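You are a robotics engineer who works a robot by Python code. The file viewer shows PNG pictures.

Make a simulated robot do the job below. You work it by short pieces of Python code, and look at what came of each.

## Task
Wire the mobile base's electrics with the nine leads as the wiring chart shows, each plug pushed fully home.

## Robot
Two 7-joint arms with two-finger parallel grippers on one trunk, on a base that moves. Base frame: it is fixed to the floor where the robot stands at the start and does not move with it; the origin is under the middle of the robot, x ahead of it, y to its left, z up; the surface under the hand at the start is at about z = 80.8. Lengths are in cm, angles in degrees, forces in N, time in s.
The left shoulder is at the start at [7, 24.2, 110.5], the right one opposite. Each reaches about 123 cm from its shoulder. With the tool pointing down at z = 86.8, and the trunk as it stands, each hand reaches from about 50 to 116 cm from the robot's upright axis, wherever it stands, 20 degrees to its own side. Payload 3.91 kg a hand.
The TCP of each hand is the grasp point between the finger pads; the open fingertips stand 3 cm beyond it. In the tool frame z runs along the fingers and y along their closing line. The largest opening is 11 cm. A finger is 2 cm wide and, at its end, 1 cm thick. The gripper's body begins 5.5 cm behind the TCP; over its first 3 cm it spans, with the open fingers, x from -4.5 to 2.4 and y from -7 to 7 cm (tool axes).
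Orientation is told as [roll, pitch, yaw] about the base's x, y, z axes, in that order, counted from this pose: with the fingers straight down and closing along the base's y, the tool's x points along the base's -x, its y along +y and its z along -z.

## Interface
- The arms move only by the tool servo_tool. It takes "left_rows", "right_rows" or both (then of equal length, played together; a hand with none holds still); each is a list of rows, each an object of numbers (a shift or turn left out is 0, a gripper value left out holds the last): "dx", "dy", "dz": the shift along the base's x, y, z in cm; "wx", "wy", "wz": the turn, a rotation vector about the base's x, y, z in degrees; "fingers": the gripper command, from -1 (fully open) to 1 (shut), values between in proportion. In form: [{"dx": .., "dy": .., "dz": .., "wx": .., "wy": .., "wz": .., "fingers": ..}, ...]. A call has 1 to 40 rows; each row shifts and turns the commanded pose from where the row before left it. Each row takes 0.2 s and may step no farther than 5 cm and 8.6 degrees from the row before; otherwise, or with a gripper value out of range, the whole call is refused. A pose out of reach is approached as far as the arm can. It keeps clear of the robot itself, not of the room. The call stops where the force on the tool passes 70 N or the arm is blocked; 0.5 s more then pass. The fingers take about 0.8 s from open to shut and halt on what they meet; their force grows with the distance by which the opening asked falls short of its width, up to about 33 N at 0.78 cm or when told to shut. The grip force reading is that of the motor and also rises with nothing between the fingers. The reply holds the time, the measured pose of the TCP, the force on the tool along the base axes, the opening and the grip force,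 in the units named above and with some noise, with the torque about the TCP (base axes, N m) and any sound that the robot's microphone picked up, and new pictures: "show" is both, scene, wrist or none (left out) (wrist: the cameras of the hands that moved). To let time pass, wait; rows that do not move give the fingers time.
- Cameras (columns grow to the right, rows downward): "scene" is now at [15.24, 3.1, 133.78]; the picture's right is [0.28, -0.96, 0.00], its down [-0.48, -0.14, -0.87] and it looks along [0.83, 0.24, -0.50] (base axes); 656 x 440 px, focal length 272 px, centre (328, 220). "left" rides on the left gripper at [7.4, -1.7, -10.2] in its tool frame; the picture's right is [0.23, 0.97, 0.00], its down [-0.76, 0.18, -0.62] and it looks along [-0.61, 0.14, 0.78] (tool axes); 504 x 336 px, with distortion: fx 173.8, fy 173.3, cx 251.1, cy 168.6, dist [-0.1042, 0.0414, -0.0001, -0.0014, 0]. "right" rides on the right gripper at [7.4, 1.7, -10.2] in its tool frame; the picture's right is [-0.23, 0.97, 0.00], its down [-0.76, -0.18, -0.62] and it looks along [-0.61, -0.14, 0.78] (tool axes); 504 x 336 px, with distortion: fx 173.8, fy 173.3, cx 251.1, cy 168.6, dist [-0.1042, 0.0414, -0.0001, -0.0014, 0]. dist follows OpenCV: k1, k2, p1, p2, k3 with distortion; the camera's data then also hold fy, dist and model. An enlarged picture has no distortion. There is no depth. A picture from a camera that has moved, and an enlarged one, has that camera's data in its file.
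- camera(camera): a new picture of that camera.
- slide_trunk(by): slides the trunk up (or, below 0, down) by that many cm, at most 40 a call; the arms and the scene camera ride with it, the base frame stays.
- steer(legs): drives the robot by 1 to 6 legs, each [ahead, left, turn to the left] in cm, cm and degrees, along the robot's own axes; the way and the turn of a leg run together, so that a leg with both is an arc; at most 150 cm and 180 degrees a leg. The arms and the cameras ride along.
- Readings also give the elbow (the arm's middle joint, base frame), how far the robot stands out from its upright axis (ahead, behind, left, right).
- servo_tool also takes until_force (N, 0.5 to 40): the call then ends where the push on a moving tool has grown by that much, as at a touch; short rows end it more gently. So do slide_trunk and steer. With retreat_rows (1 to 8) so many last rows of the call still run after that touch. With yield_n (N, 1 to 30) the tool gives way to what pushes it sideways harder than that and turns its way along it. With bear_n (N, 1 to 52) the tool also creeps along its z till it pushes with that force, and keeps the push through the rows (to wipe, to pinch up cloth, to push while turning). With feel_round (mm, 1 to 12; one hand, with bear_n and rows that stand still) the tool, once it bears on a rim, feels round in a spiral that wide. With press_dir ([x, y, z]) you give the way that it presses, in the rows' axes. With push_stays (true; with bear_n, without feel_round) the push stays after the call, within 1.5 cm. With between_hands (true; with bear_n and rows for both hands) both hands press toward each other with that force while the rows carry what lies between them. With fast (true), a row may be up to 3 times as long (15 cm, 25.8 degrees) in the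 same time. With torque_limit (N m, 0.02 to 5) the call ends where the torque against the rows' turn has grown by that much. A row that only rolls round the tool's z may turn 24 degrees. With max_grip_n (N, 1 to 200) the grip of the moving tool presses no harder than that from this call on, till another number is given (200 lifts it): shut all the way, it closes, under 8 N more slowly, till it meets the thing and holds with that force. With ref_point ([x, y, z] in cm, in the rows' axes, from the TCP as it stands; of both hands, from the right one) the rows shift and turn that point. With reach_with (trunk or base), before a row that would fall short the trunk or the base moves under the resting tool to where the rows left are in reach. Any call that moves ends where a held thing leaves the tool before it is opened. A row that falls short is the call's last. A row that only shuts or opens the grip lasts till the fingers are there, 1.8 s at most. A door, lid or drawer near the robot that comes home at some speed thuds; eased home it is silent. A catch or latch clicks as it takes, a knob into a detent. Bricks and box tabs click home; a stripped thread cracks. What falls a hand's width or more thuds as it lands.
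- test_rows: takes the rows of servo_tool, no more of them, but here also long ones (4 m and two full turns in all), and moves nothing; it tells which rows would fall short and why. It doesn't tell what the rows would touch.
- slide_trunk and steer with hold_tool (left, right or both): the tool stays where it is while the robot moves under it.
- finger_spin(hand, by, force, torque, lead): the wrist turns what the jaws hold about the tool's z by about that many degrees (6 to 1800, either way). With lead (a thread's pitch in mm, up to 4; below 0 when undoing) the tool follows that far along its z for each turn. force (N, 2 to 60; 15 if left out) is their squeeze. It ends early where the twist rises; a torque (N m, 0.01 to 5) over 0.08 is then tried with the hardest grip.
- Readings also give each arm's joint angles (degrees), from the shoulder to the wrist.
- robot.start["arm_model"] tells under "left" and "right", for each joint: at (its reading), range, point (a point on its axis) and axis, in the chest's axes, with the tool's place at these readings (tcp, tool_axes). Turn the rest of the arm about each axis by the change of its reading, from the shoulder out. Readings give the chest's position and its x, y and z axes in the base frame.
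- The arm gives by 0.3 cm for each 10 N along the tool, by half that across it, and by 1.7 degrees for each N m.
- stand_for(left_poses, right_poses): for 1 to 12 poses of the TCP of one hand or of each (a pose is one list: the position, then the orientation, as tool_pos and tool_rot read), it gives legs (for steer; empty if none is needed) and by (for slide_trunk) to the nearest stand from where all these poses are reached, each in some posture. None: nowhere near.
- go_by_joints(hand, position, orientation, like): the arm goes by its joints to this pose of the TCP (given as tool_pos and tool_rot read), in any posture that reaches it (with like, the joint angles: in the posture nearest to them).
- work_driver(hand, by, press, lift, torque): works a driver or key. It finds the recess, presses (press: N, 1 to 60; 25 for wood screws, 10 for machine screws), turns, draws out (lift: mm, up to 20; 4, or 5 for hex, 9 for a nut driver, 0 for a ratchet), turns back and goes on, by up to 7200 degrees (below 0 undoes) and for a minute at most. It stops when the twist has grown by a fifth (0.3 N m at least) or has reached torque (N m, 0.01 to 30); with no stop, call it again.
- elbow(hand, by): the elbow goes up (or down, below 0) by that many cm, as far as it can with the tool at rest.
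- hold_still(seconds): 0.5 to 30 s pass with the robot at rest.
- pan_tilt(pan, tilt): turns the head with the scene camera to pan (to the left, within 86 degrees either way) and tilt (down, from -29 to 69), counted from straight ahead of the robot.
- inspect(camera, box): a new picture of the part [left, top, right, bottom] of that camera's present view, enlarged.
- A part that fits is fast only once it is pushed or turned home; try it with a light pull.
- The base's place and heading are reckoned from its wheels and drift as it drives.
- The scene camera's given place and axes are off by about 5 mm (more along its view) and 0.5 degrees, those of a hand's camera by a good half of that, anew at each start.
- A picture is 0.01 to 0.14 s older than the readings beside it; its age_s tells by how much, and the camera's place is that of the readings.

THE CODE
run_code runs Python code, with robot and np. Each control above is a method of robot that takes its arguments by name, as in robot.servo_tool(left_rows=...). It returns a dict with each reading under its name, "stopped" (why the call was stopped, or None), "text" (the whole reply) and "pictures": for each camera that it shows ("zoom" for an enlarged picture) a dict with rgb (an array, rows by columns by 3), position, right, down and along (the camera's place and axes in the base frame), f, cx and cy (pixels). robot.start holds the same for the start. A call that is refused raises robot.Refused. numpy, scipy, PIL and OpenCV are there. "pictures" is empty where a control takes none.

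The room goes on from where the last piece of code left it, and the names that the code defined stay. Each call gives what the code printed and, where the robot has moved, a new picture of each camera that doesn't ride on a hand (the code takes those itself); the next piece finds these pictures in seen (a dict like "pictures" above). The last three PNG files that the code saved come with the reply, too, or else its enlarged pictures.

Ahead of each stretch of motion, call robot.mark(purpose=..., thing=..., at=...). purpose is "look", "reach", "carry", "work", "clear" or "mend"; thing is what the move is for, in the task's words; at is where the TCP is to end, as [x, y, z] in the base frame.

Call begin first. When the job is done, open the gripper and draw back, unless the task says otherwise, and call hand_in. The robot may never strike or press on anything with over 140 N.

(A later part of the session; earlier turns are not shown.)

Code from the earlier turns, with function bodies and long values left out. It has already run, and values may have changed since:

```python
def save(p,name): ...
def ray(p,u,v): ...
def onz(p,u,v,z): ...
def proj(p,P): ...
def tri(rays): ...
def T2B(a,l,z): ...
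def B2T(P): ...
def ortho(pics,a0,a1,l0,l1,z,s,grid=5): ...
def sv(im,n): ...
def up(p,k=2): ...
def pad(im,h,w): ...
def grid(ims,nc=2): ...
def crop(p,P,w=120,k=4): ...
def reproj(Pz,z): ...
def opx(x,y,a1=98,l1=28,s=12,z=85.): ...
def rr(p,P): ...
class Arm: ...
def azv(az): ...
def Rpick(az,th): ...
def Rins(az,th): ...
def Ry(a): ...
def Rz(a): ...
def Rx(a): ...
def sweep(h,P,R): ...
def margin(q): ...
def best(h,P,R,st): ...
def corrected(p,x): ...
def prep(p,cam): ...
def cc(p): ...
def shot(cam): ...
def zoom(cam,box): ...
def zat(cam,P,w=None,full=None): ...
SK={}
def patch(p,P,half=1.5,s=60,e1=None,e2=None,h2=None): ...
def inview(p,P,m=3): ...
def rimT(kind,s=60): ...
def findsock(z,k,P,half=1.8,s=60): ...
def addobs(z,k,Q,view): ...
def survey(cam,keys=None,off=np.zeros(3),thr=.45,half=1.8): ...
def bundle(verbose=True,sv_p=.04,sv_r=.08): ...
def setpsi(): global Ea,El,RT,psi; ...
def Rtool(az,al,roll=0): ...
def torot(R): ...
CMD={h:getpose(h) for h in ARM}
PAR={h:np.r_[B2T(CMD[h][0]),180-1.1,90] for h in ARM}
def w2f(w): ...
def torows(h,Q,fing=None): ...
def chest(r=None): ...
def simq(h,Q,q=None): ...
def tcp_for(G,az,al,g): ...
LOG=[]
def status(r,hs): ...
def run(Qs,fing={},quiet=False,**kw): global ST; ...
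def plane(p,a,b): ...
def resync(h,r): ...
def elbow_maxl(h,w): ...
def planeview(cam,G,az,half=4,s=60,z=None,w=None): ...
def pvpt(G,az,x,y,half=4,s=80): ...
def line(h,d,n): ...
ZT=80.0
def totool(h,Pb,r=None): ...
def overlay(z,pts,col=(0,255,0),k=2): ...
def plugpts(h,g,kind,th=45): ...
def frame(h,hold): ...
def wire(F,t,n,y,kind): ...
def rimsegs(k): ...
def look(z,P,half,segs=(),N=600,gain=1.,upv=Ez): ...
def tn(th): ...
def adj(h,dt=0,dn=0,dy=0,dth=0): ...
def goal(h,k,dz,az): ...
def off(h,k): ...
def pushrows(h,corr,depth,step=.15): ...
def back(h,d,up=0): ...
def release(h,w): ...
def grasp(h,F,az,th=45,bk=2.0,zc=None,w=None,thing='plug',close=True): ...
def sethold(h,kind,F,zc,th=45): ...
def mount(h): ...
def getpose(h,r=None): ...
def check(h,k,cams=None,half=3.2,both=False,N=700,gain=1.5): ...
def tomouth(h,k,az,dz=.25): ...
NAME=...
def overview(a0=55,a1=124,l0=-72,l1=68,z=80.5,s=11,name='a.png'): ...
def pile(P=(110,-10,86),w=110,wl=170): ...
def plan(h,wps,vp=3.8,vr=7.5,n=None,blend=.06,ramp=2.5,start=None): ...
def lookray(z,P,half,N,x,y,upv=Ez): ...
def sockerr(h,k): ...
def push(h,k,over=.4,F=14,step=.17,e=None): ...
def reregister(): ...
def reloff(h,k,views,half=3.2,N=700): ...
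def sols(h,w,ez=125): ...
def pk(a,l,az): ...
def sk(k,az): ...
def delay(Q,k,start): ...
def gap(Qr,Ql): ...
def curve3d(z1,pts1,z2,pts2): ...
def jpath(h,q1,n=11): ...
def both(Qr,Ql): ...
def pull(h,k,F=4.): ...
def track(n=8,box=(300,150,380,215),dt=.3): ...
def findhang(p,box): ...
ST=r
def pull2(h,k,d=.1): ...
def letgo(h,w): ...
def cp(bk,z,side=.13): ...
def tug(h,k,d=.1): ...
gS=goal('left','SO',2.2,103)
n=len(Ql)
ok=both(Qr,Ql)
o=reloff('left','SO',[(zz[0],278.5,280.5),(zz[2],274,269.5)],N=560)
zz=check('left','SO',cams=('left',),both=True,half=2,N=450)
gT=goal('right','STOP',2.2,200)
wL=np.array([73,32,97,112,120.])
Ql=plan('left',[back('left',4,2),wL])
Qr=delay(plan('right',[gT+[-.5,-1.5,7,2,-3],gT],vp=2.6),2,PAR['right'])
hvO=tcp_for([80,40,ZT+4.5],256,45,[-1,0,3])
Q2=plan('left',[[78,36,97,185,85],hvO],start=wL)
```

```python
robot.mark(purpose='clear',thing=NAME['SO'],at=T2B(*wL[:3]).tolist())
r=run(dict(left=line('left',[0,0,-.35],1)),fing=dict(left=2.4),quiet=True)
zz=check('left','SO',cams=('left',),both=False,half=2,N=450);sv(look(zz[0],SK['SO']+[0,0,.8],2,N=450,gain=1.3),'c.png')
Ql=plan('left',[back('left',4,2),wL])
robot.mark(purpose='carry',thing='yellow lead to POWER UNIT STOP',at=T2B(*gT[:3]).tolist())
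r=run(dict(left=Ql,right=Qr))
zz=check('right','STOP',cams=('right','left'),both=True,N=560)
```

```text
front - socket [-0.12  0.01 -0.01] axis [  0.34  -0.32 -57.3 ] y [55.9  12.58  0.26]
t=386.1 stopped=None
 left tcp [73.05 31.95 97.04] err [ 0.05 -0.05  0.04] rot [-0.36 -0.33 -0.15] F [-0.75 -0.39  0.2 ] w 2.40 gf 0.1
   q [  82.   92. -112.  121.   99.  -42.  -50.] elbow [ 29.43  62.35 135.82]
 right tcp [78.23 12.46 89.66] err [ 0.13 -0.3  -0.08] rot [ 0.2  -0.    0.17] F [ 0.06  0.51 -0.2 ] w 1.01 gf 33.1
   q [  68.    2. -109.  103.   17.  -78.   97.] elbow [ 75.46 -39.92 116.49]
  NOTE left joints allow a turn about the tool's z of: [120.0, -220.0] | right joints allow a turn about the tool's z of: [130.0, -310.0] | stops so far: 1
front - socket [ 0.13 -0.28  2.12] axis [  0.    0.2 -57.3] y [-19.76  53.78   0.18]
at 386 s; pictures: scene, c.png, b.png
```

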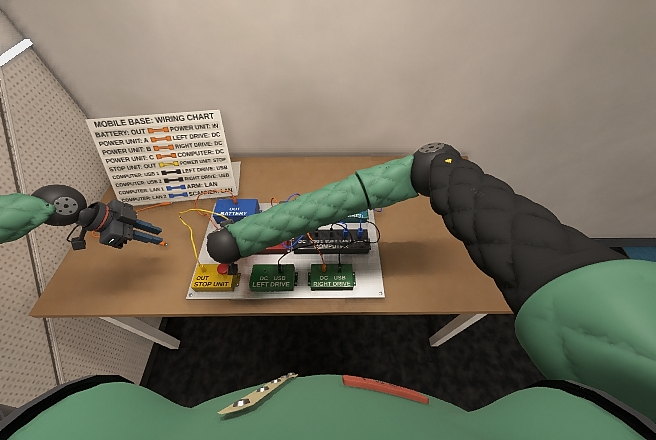

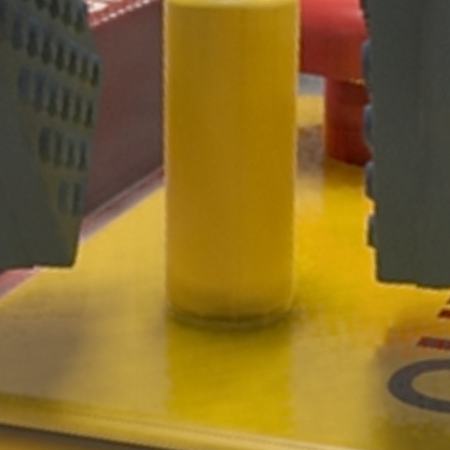

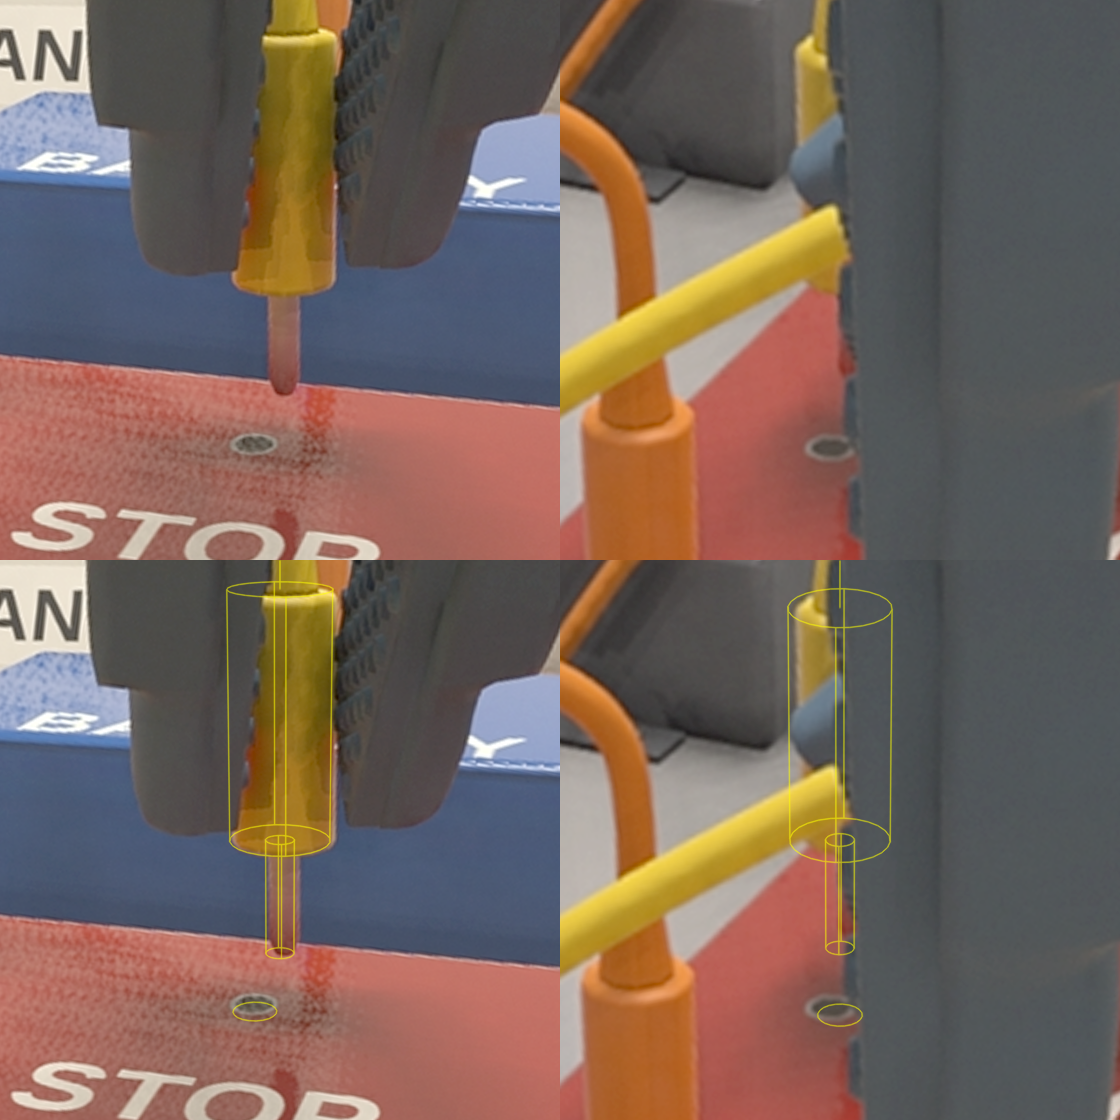

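```python
Pm=SK['STOP']+[0,0,.9]
zr=zat('right',Pm,w=84);zl=zat('left',Pm,w=84)
sv(grid([look(zr,Pm,1.6,N=700,gain=1.5),look(zl,Pm,1.6,N=700,gain=1.5)]),'b.png')
print(B2T(zr['position']),B2T(zl['position']))
```

```text
[65.6   9.65 91.49] [ 67.26  41.79 102.03]
at 386 s; pictures: b.png
```

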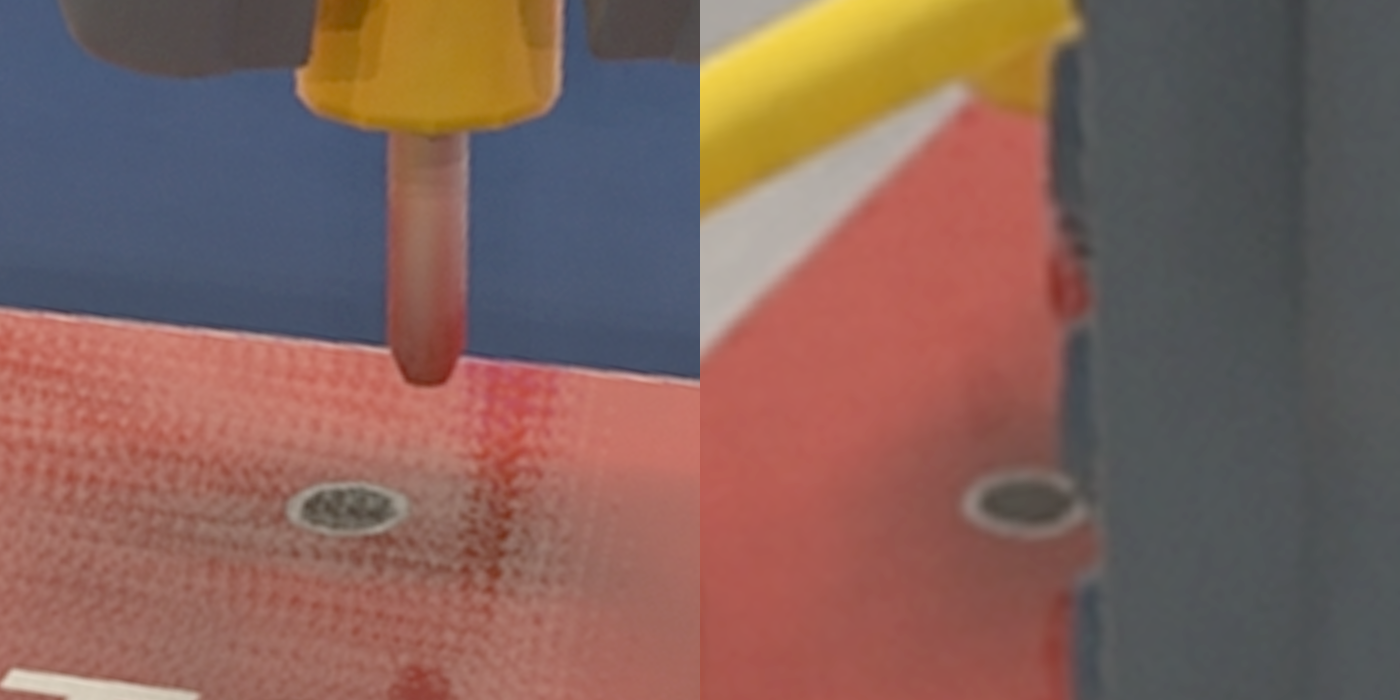

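```python
o=reloff('right','STOP',[(zr,428,347),(zl,383,326)],half=1.6,N=700);print(o)
robot.mark(purpose='carry',thing='yellow lead to POWER UNIT STOP',at=T2B(*(PAR['right'][:3]-[o[0],o[1],.35])).tolist())
r=run(dict(right=line('right',[-o[0],-o[1],-.35],2)))
zr=zat('right',Pm,w=84);zl=zat('left',Pm,w=84)
sv(grid([look(zr,Pm,1.6,N=700,gain=1.5),look(zl,Pm,1.6,N=700,gain=1.5)]),'b.png')
Pb=T2B(67,12,87);sv(grid([look(zat(c,Pb,w=w),Pb,7,N=600,gain=1.5) for c,w in(('left',140),('scene',110))]),'c.png')
```

```text
[-0.1  -0.41]
t=386.7 stopped=None
 right tcp [78.17 12.83 89.34] err [-0.03 -0.34 -0.05] rot [0.09 0.08 0.22] F [0.12 0.38 0.6 ] w 1.01 gf 33.2
   q [  68.    2. -109.  102.   17.  -78.   97.] elbow [ 75.34 -39.3  115.95]
  NOTE right joints allow a turn about the tool's z of: [130.0, -310.0] | stops so far: 1
at 387 s; pictures: scene, b.png, c.png
```

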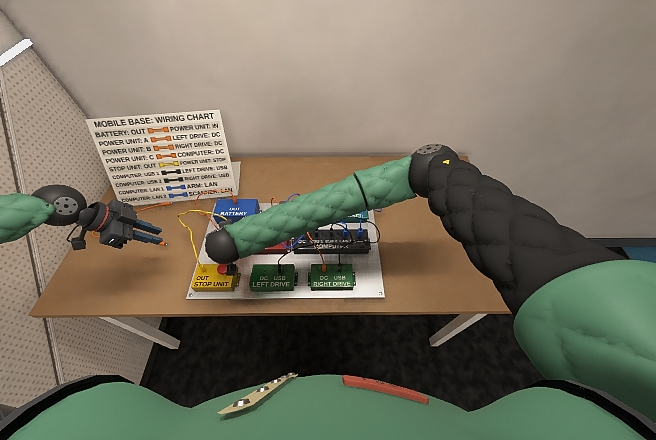

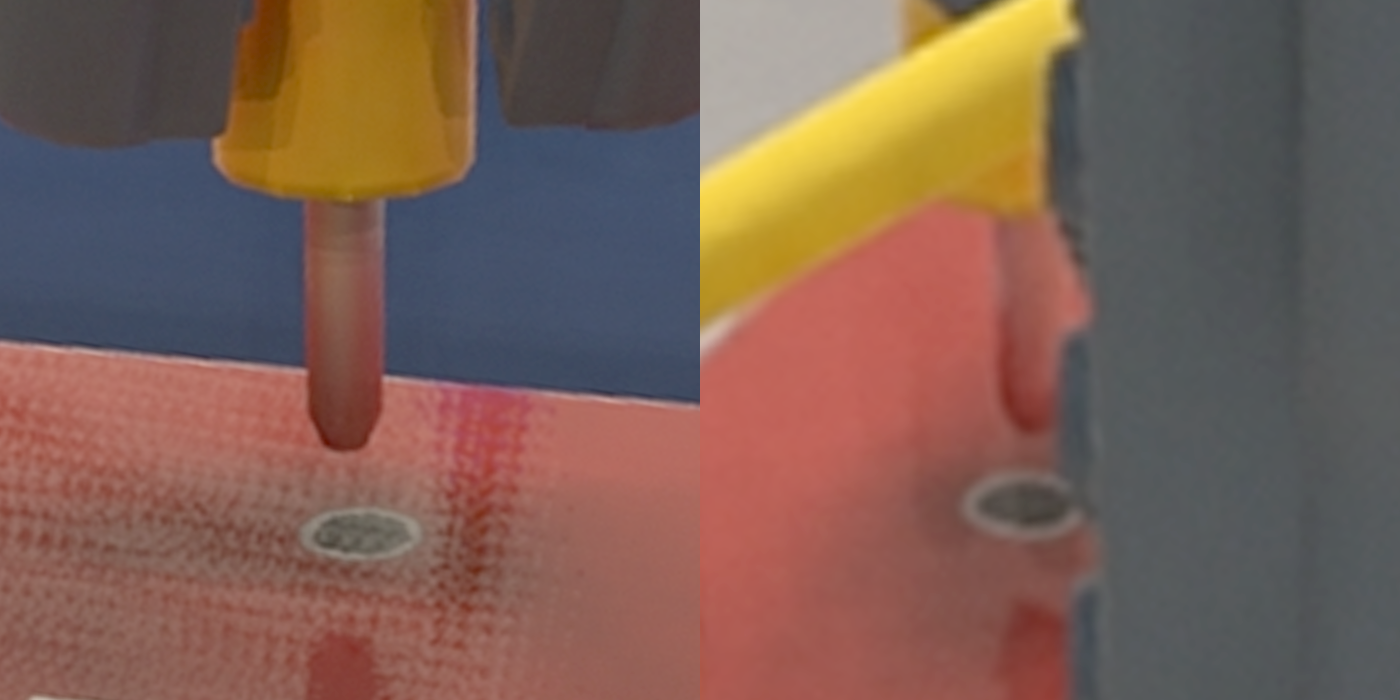

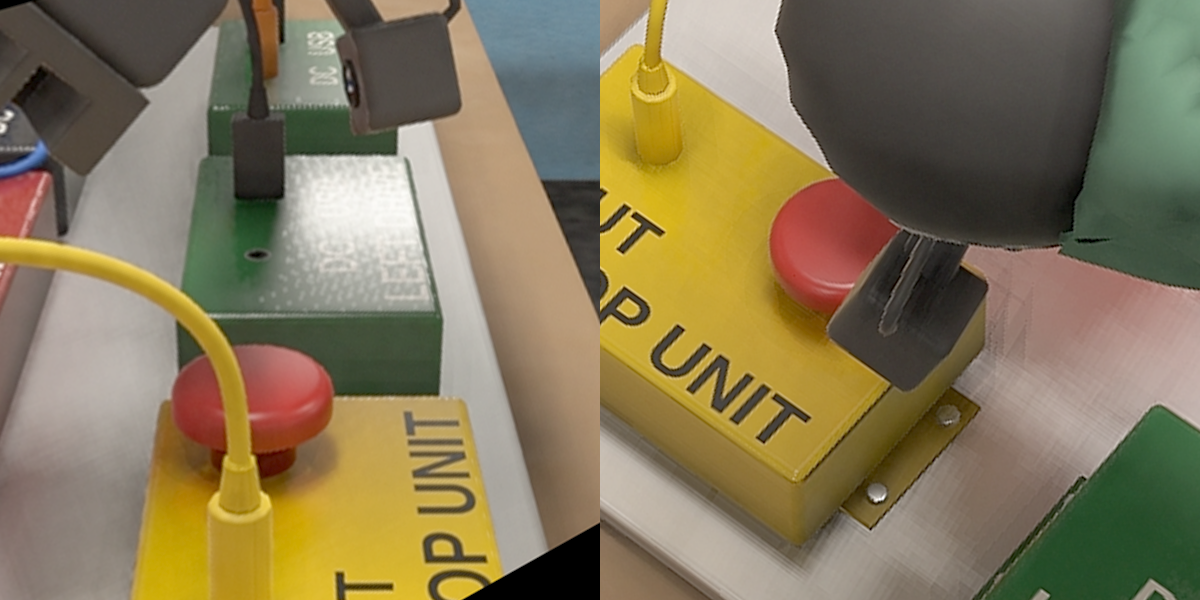

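```python
o=reloff('right','STOP',[(zr,345,361),(zl,332,326)],half=1.6,N=700);print(o)
r=push('right','STOP',e=np.r_[off('right','STOP')[:2]-o,0],step=.19)
if 'snap' in r['text']: r=tug('right','STOP',d=.06)
zz=check('right','STOP',cams=('right','left'),both=True,half=2.4,N=500)
```

```text
[-0.06  0.06]
offset [-0.06  0.06  1.8 ]
t=389.9 stopped=None
 right tcp [78.21 12.79 87.49] err [-0.04 -0.33  0.29] rot [0.23 0.03 0.29] F [-3.81 -1.09  7.5 ] w 1.01 gf 32.8
   q [  67.    2. -110.  101.   16.  -77.   97.] elbow [ 74.79 -39.3  115.29]
  NOTE right joints allow a turn about the tool's z of: [130.0, -310.0] | heard: snap | stops so far: 1
after push [ 0.11  0.05 -0.05]
pull force [-0.25 -0.45 -0.9 ] off [ 0.11  0.14 -0.04] []
front - socket [ 0.11  0.14 -0.04] axis [ -0.16   0.14 -57.3 ] y [-19.84  53.76   0.19]
at 391 s; pictures: scene, b.png
```

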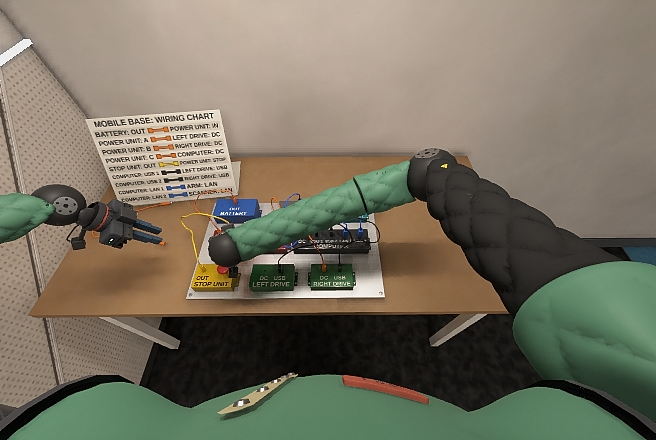

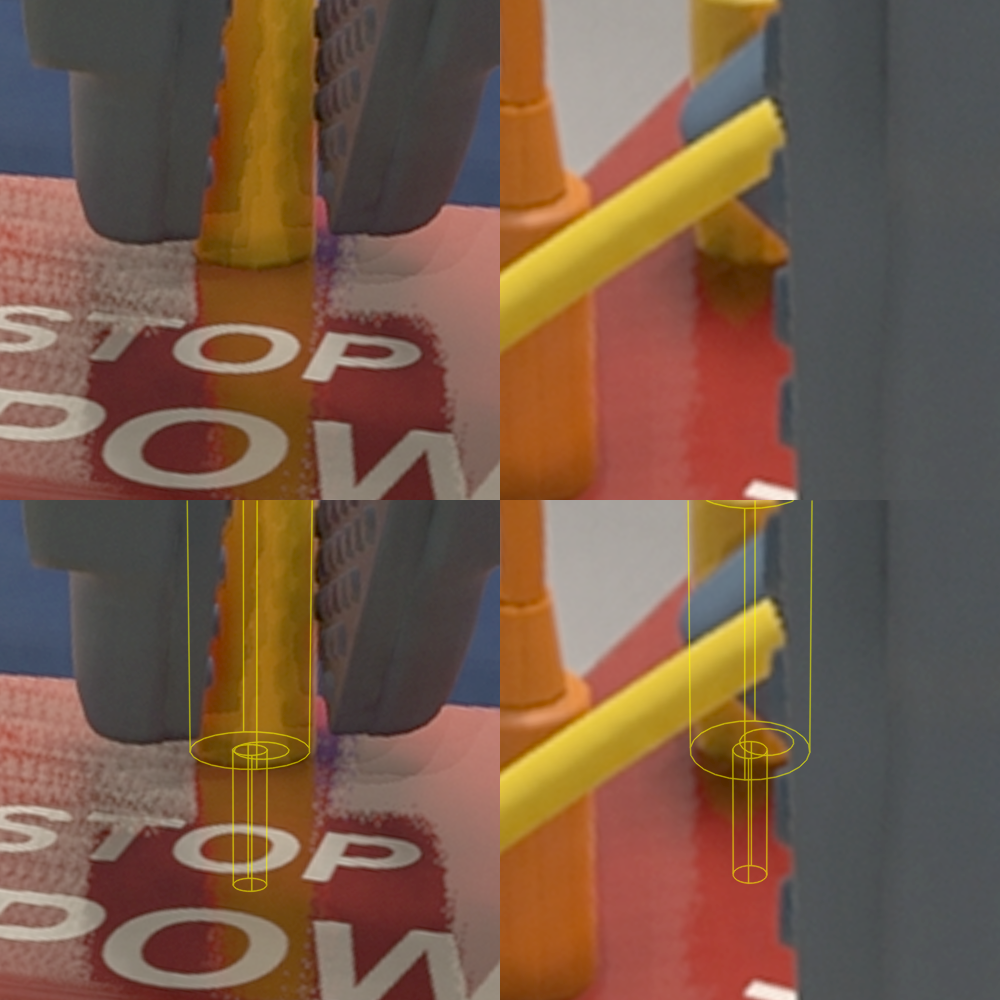

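```python
r=pull2('right','STOP',.14)
zz=check('right','STOP',cams=('right',),both=False,half=2,N=450);im1=look(zz[0],SK['STOP']+[0,0,.8],2,N=450,gain=1.3)
robot.mark(purpose='clear',thing=NAME['STOP'],at=T2B(*back('right',4,3)[:3]).tolist())
r=run(dict(right=line('right',[0,0,-.3],1)),fing=dict(right=2.3),quiet=True)
sv(grid([im1,look(zat('right',SK['STOP'],w=130),SK['STOP']+[0,0,.8],2,N=450,gain=1.3)]),'c.png')
wR=np.array([68,-13,101,250,118.])
Qr=plan('right',[back('right',4,4),[73,5,101,212,126],wR])
hvO=tcp_for([80.05,40,ZT+4.5],256,45,[-1,0,3])
Ql=plan('left',[[78,38,98,185,84],hvO])
print(both(Qr,Ql),simq('right',Qr)[::4].round(0))
overview(60,108,10,70,z=80.55,s=16)
```

```text
pull force [-0.8   0.78 -4.6 ] off [ 0.11  0.14 -0.04] []
front - socket [ 0.11  0.14 -0.04] axis [ -0.16   0.04 -57.3 ] y [-19.88  53.74   0.09]
25 gap 19.0 elbow 62.0 every row is in reach
True [[  67.    1. -110.  100.   17.  -77.   97.    0.   75.  -39.  115.]
 [  74.    8. -106.  115.   28.  -79.   90.    0.   77.  -45.  122.]
 [  82.   23. -109.  128.   40.  -62.   68.    0.   76.  -59.  129.]
 [  90.   33. -118.  134.   50.  -48.   44.    0.   72.  -67.  136.]]
at 392 s; pictures: scene, b.png, c.png, a.png
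```

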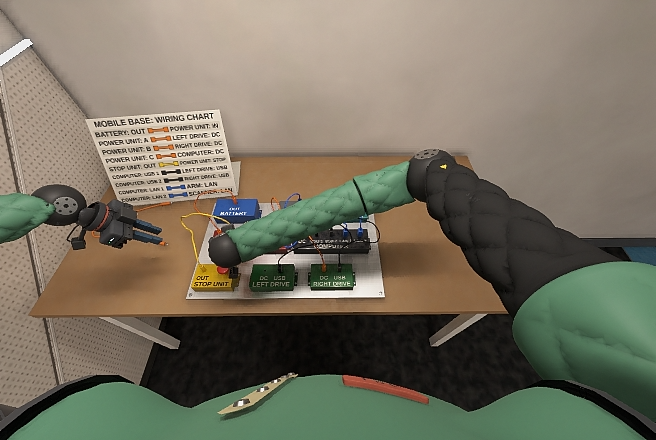

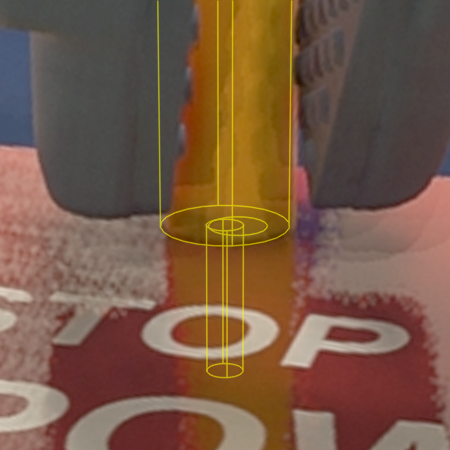

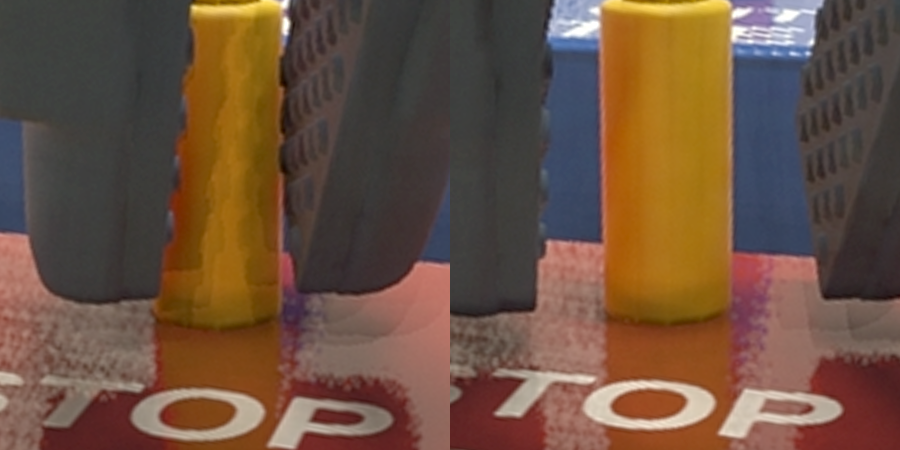

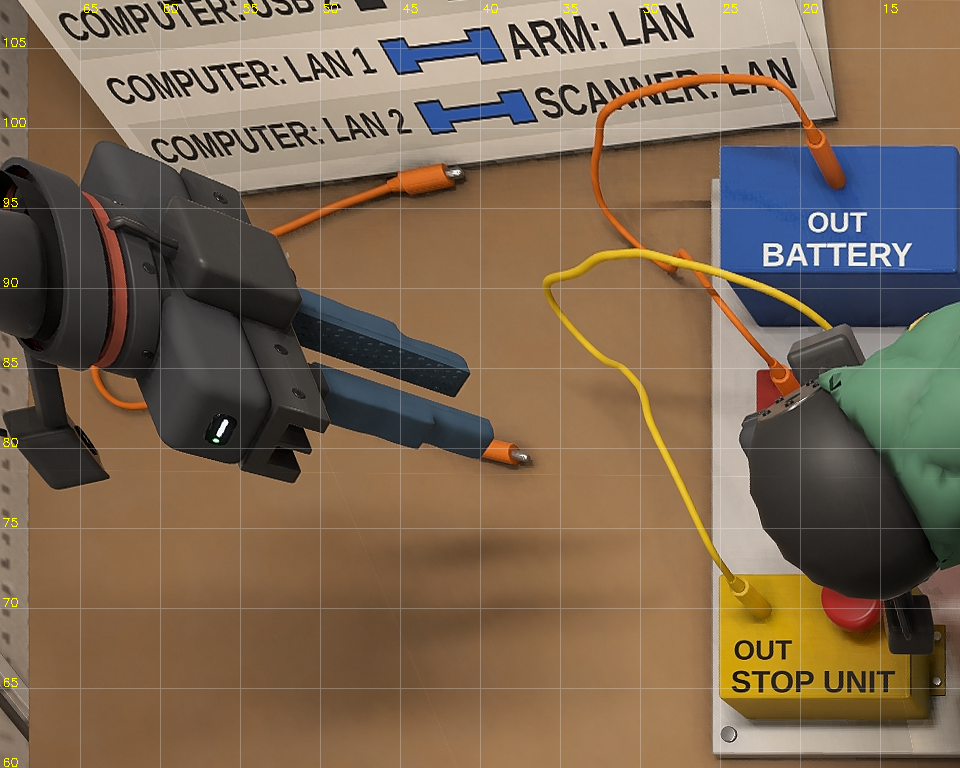

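```python
def run(Qs,fing={},quiet=False,fstart={},**kw):
    global ST
    n=max(len(Q) for Q in Qs.values());rows={}
    for h,Q in Qs.items():
        if len(Q)<n: Qs[h]=Q=np.vstack([Q]+[Q[-1:]]*(n-len(Q)))
        rows[h]=torows(h,Q,None)
        if h in fing: rows[h][fstart.get(h,0)]['fingers']=float(w2f(fing[h]))
    for i in range(0,n,40):
        r=robot.servo_tool(**{h+'_rows':v[i:i+40] for h,v in rows.items()},**kw);ST=r;LOG.append(r['text'])
        if r['stopped']: break
    for h,Q in Qs.items():
        PAR[h]=Q[-1].copy();CMD[h]=(T2B(*Q[-1][:3]),Rtool(*Q[-1][3:]))
    if not quiet or r['stopped']: status(r,Qs)
    if r['stopped']:
        for h in Qs: resync(h,r)
    return r
print(Qr[:9].round(1),w2f(8),w2f(0))
robot.mark(purpose='reach',thing='orange lead for POWER A - LEFT DRIVE DC',at=T2B(*hvO[:3]).tolist())
r=run(dict(left=Ql,right=Qr),fing=dict(right=8),fstart=dict(right=7))
G=[79.95,39.5,80.55]
sv(grid([planeview('left',G,256,4,70),planeview('scene',G,256,4,70)]),'a.png')
sv(up(shot('right'),2),'b.png')
```

```text
[[ 78.   13.   88.  200.  135. ]
 [ 77.2  12.7  90.  200.  135. ]
 [ 76.   12.   93.1 200.5 134.6]
 [ 75.   10.3  95.8 203.1 132.7]
 [ 74.1   7.9  98.2 207.1 129.7]
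 [ 73.2   5.4 100.1 211.6 126.9]
 [ 72.3   2.4 100.9 217.5 124.9]
 [ 71.4  -0.8 101.  224.2 123.4]
 [ 70.5  -4.  101.  231.  122. ]] -0.4545454545454546 1.0
t=397.9 stopped=None
 left tcp [80.47 41.44 87.35] err [0.08 0.07 0.02] rot [-0.16 -0.17 -0.47] F [-0.4  -0.61  0.  ] w 2.40 gf 0.1
   q [  71.   76. -108.   86.  138.  -66.   61.] elbow [ 42.98  59.36 130.89]
 right tcp [ 68.14 -13.2  100.86] err [ 0.14 -0.2  -0.14] rot [-0.07  0.26  0.03] F [-0.16  0.47  0.4 ] w 7.95 gf 0.0
   q [  91.   33. -118.  135.   49.  -48.   45.] elbow [ 72.32 -67.84 136.39]
  NOTE left joints allow a turn about the tool's z of: [240.0, -110.0] | right joints allow a turn about the tool's z of: [200.0, -260.0] | stops so far: 1
at 398 s; pictures: scene, a.png, b.png
```

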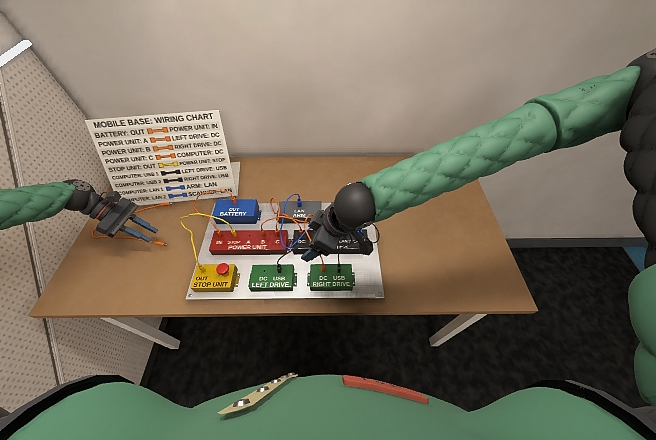

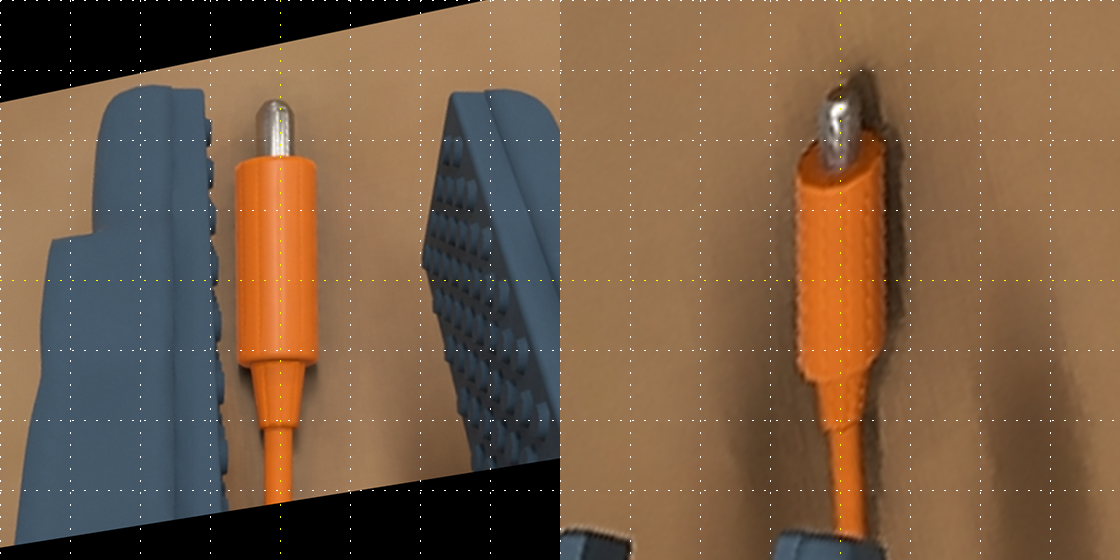

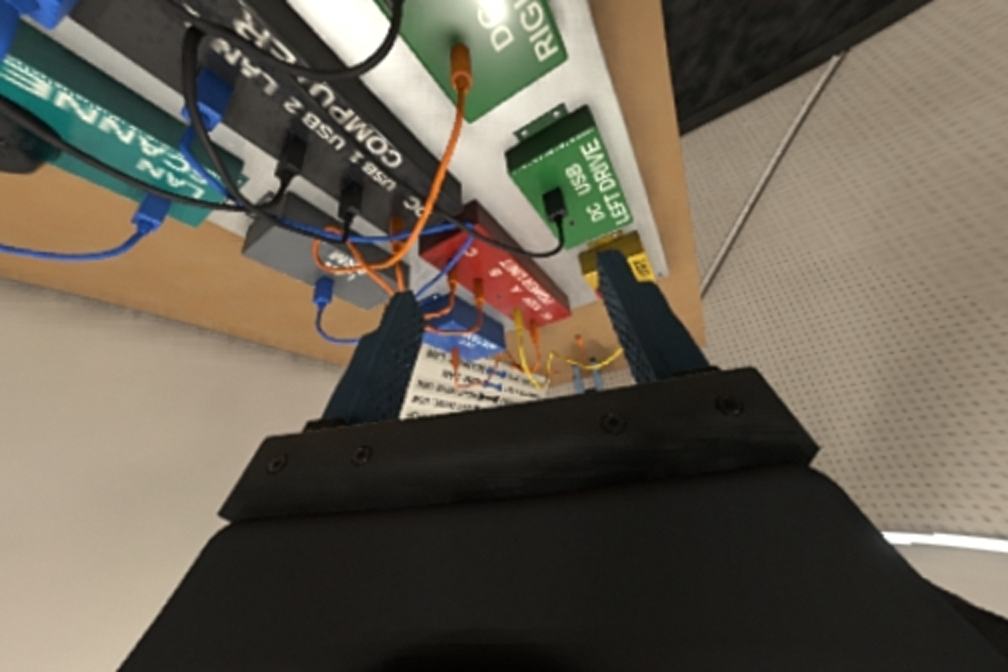

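```python
F=B2T(pvpt(G,256,276,168,4,70));print(F)
r=grasp('left',F,256.5,45,bk=1.9,thing='orange plug for POWER UNIT A')
sethold('left','dc',F,80.58,45)
zz=check('left',None,both=True,N=560)
gA2=goal('left','A',1.7,176)
Ql=plan('left',[PAR['left']+[-1,0,5,-2,2],[62,39,112,228,52],[61,35,117,215,56],[73,20,106,190,100],gA2+[-2,0,9,2,-4],gA2],vp=3.6)
print(both(np.array([PAR['right']]),Ql),gap(np.array([PAR['right']]),Ql));print(simq('left',Ql)[::3].round(0));print(Ql[::3].round(0))
```

```text
[79.62 37.93 80.55]
t=401.0 stopped=stopped in row 7 (left hand): the force on the tool changed by as much as was asked; the commanded pose now lies on the row's line, as far along as the tool got
 left tcp [80.37 41.22 82.86] err [-0.05  0.02  0.28] rot [-0.09 -0.02 -0.52] F [ 0.35 -0.22  0.8 ] w 2.40 gf 0.1
   q [  67.   73. -107.   82.  140.  -64.   58.] elbow [ 44.62  58.45 129.1 ]
  NOTE left joints allow a turn about the tool's z of: [230.0, -120.0] | stops so far: 1 | stopped in row 7 (left hand): the force on the tool changed by as much as was asked; the commanded pose now lies on the row's line, as far along as the tool got
corner [80.03 39.85 80.03]
t=401.8 stopped=None
 left tcp [80.37 41.17 82.85] err [-0.   -0.06 -0.  ] rot [-0.09  0.06  0.05] F [-0.25 -0.13  0.7 ] w 0.99 gf 33.1
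   q [  67.   73. -107.   82.  140.  -64.   58.] elbow [ 44.62  58.45 129.1 ]
  NOTE left joints allow a turn about the tool's z of: [230.0, -120.0] | stops so far: 1
hold [0.73 0.02 3.96]
28 gap 21.0 elbow 62.0 every row is in reach
True [55. 54. 53. 52. 51. 50. 50. 50. 50. 50. 50. 50. 48. 46. 44. 41. 39. 36. 34. 32. 29. 27. 25. 23. 22. 21. 21. 21.]
[[  67.   73. -107.   81.  139.  -65.   58.    0.   45.   58.  129.]
 [  74.   80. -107.   93.  131.  -69.   64.    0.   40.   61.  133.]
 [  79.   89. -104.  105.  124.  -78.   66.    0.   32.   62.  136.]
 [  83.   96. -100.  115.  120.  -89.   67.    0.   25.   62.  137.]
 [  87.   96.  -94.  125.  115.  -97.   66.    0.   25.   62.  137.]
 [  86.   89.  -95.  131.   97.  -88.   67.    0.   33.   62.  137.]
 [  83.   80.  -98.  135.   73.  -78.   71.    0.   40.   60.  135.]
 [  77.   72. -102.  138.   42.  -71.   82.    0.   47.   58.  132.]
 [  68.   65. -106.  135.   12.  -67.   91.    0.   51.   55.  127.]
 [  63.   62. -108.  129.    2.  -63.   95.    0.   52.   54.  124.]]
[[ 80.  41.  84. 256.  45.]
 [ 77.  41.  92. 250.  48.]
 [ 70.  40. 100. 240.  50.]
 [ 64.  39. 109. 231.  51.]
 [ 62.  35. 115. 216.  58.]
 [ 66.  28. 112. 204.  76.]
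 [ 72.  22. 107. 193.  95.]
 [ 75.  14. 102. 184. 116.]
 [ 77.   9.  95. 178. 132.]
 [ 78.   9.  89. 176. 135.]]
at 402 s; pictures: scene, b.png
```

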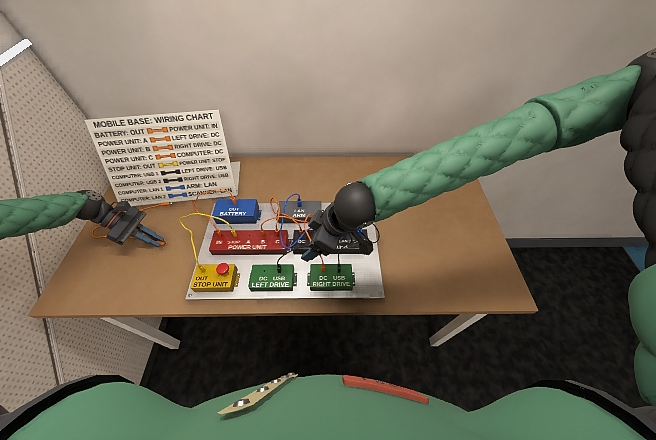

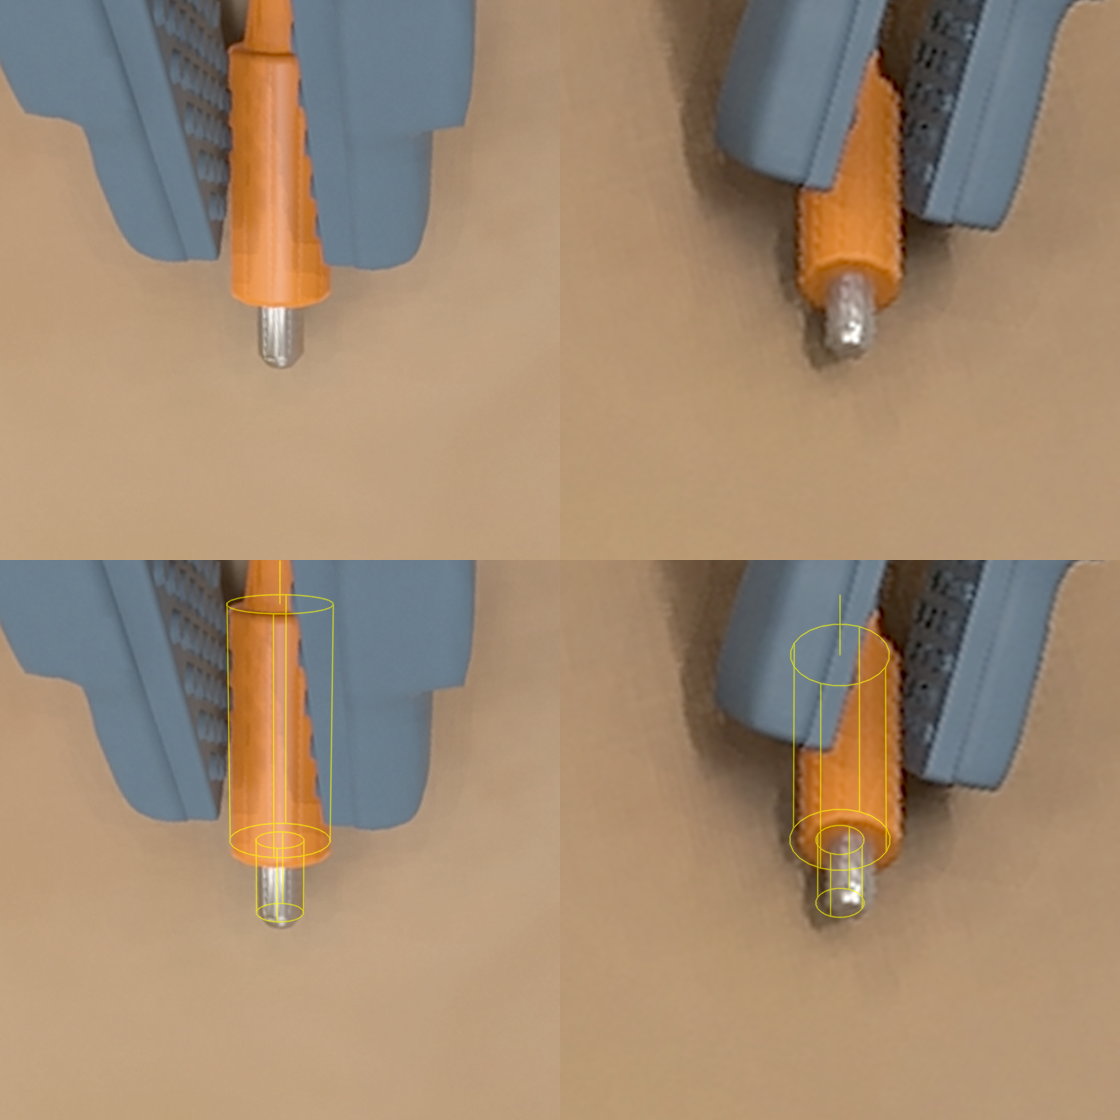

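```python
adj('left',dt=.1)
gA2=goal('left','A',1.7,176)
Ql=plan('left',[PAR['left']+[-1,0,5,-2,2],[61,40,113,228,52],[59,36,118,215,54],[73,20,106,190,98],gA2+[-2,0,9,2,-4],gA2],vp=3.4)
R1=np.array([PAR['right']])
print(Ql[10:17].round(0))
if both(R1,Ql) and max(elbow_maxl('left',w) for w in Ql)<63.5:
    robot.mark(purpose='carry',thing='orange lead to POWER UNIT A',at=T2B(*gA2[:3]).tolist())
    r=run(dict(left=Ql))
    zz=check('left','A',cams=('left','right'),both=True,N=560)
```

```text
[[ 63.  40. 110. 231.  51.]
 [ 61.  39. 113. 227.  52.]
 [ 60.  38. 115. 222.  53.]
 [ 60.  36. 116. 216.  56.]
 [ 61.  34. 116. 212.  60.]
 [ 63.  32. 115. 208.  66.]
 [ 65.  29. 113. 205.  72.]]
30 gap 21.0 elbow 62.0 every row is in reach
t=408.3 stopped=None
 left tcp [78.04  9.02 89.42] err [ 0.05 -0.13 -0.03] rot [-0.33 -0.25 -0.15] F [ 0.29 -0.09 -0.4 ] w 0.97 gf 33.1
   q [  61.   63. -106.  130.    1.  -64.   94.] elbow [ 51.1   54.23 122.93]
  NOTE left joints allow a turn about the tool's z of: [290.0, -180.0] | stops so far: 1
front - socket [ 0.07 -0.16  1.68] axis [  0.25  -0.33 -57.3 ] y [ 4.15 57.15 -0.31]
at 408 s; pictures: scene, b.png
```

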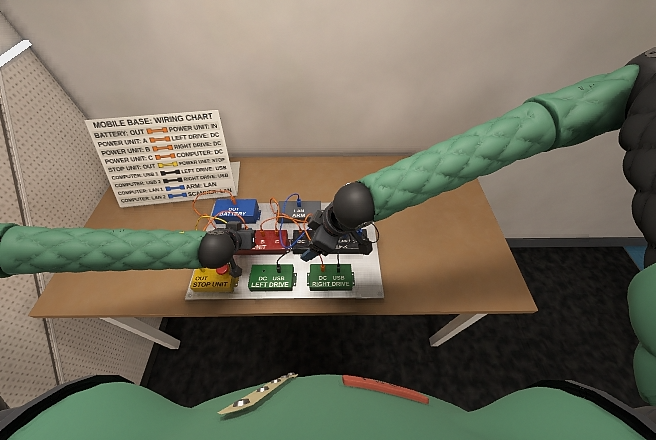

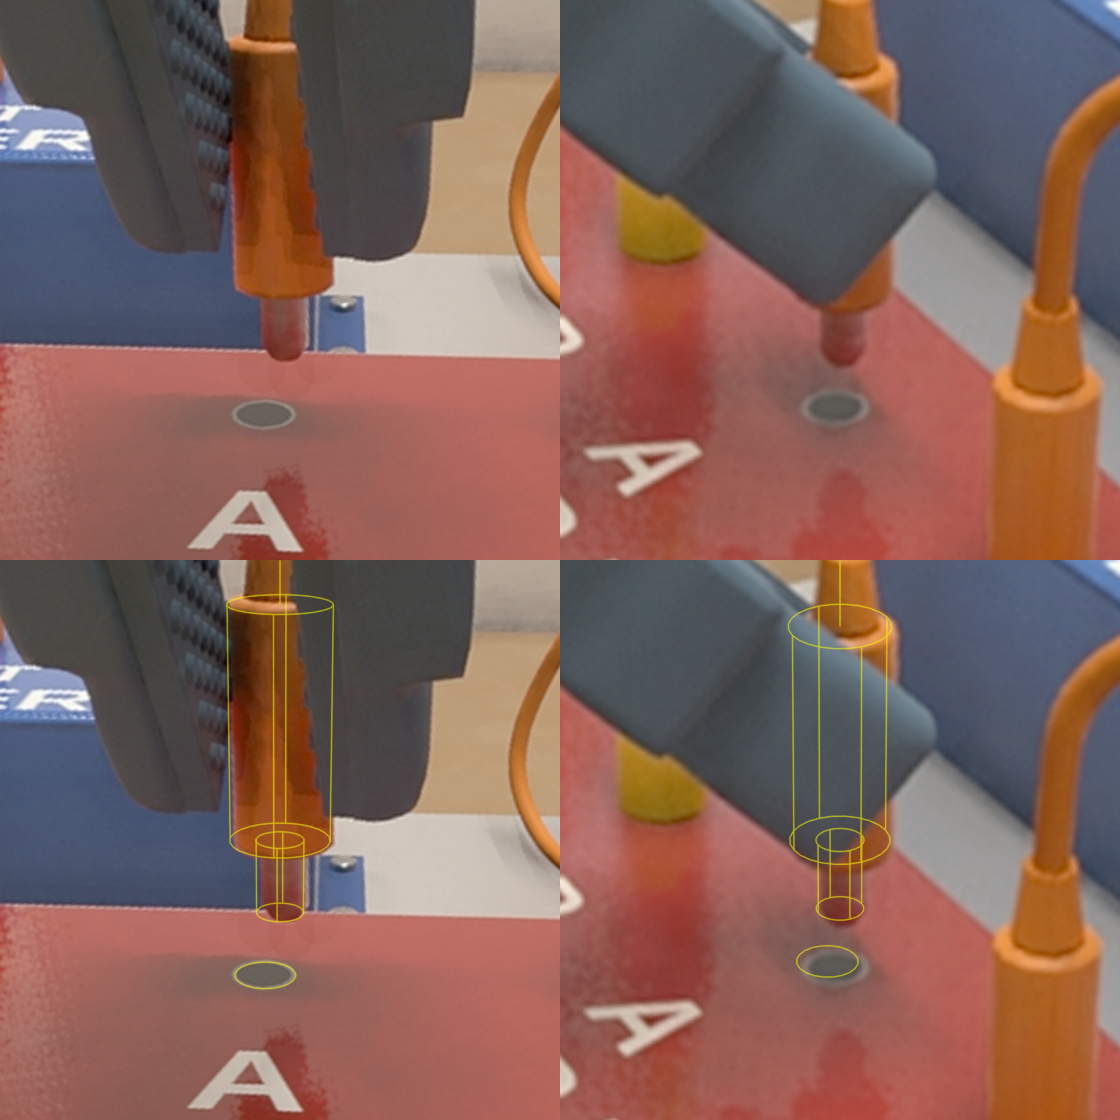

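```python
o=reloff('left','A',[(zz[0],284,263.5),(zz[1],283,275)],N=560);print(o)
r=push('left','A',e=np.r_[off('left','A')[:2]-o,0])
if 'snap' in r['text']: r=tug('left','A',d=.14)
zz=check('left','A',cams=('left','right'),both=True,half=2.4,N=500)
sv(up(shot('right'),2),'c.png')
```

```text
[-0.02 -0.24]
offset [-0.02 -0.24  1.68]
t=411.0 stopped=None
 left tcp [77.96  9.29 87.84] err [-0.04 -0.1   0.47] rot [-0.27 -0.62 -0.09] F [0.77 1.75 8.4 ] w 0.97 gf 32.8
   q [  59.   62. -105.  129.   -1.  -63.   95.] elbow [ 51.18  53.95 122.01]
  NOTE left joints allow a turn about the tool's z of: [290.0, -180.0] | heard: snap | stops so far: 1
after push [0.02 0.12 0.12]
pull force [ 0.13 -2.56 -7.9 ] off [0.03 0.14 0.01] []
front - socket [0.03 0.14 0.01] axis [ -0.24  -0.59 -57.3 ] y [ 4.29 57.14 -0.6 ]
at 412 s; pictures: scene, b.png, c.png
```

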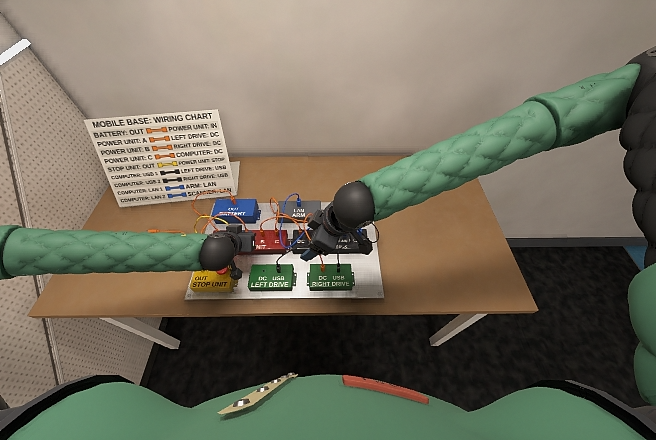

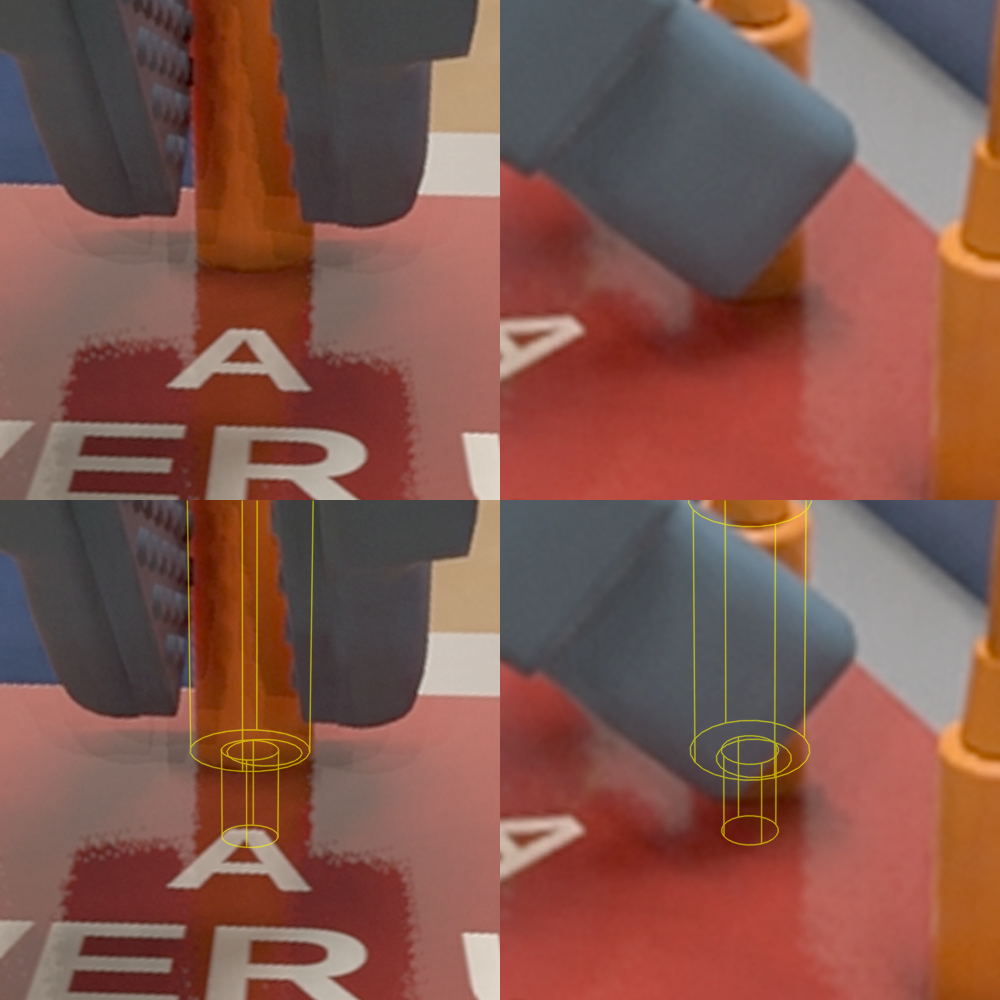

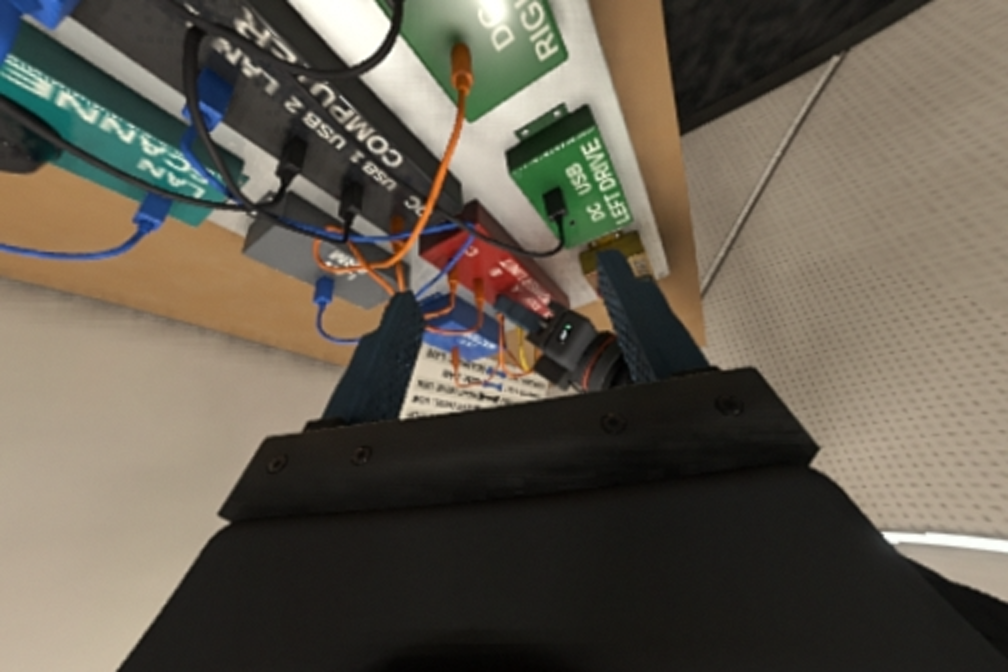

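```python
robot.mark(purpose='clear',thing=NAME['A'],at=T2B(*back('left',4,3)[:3]).tolist())
r=run(dict(left=line('left',[0,0,-.35],1)),fing=dict(left=2.4),quiet=True)
sv(look(zat('left',SK['A'],w=130),SK['A']+[0,0,.8],2,N=450,gain=1.3),'c.png')
sv(up(shot('left'),2),'b.png')
overview(60,108,10,70,z=80.55,s=16)
```

```text
at 413 s; pictures: scene, c.png, b.png, a.png
```

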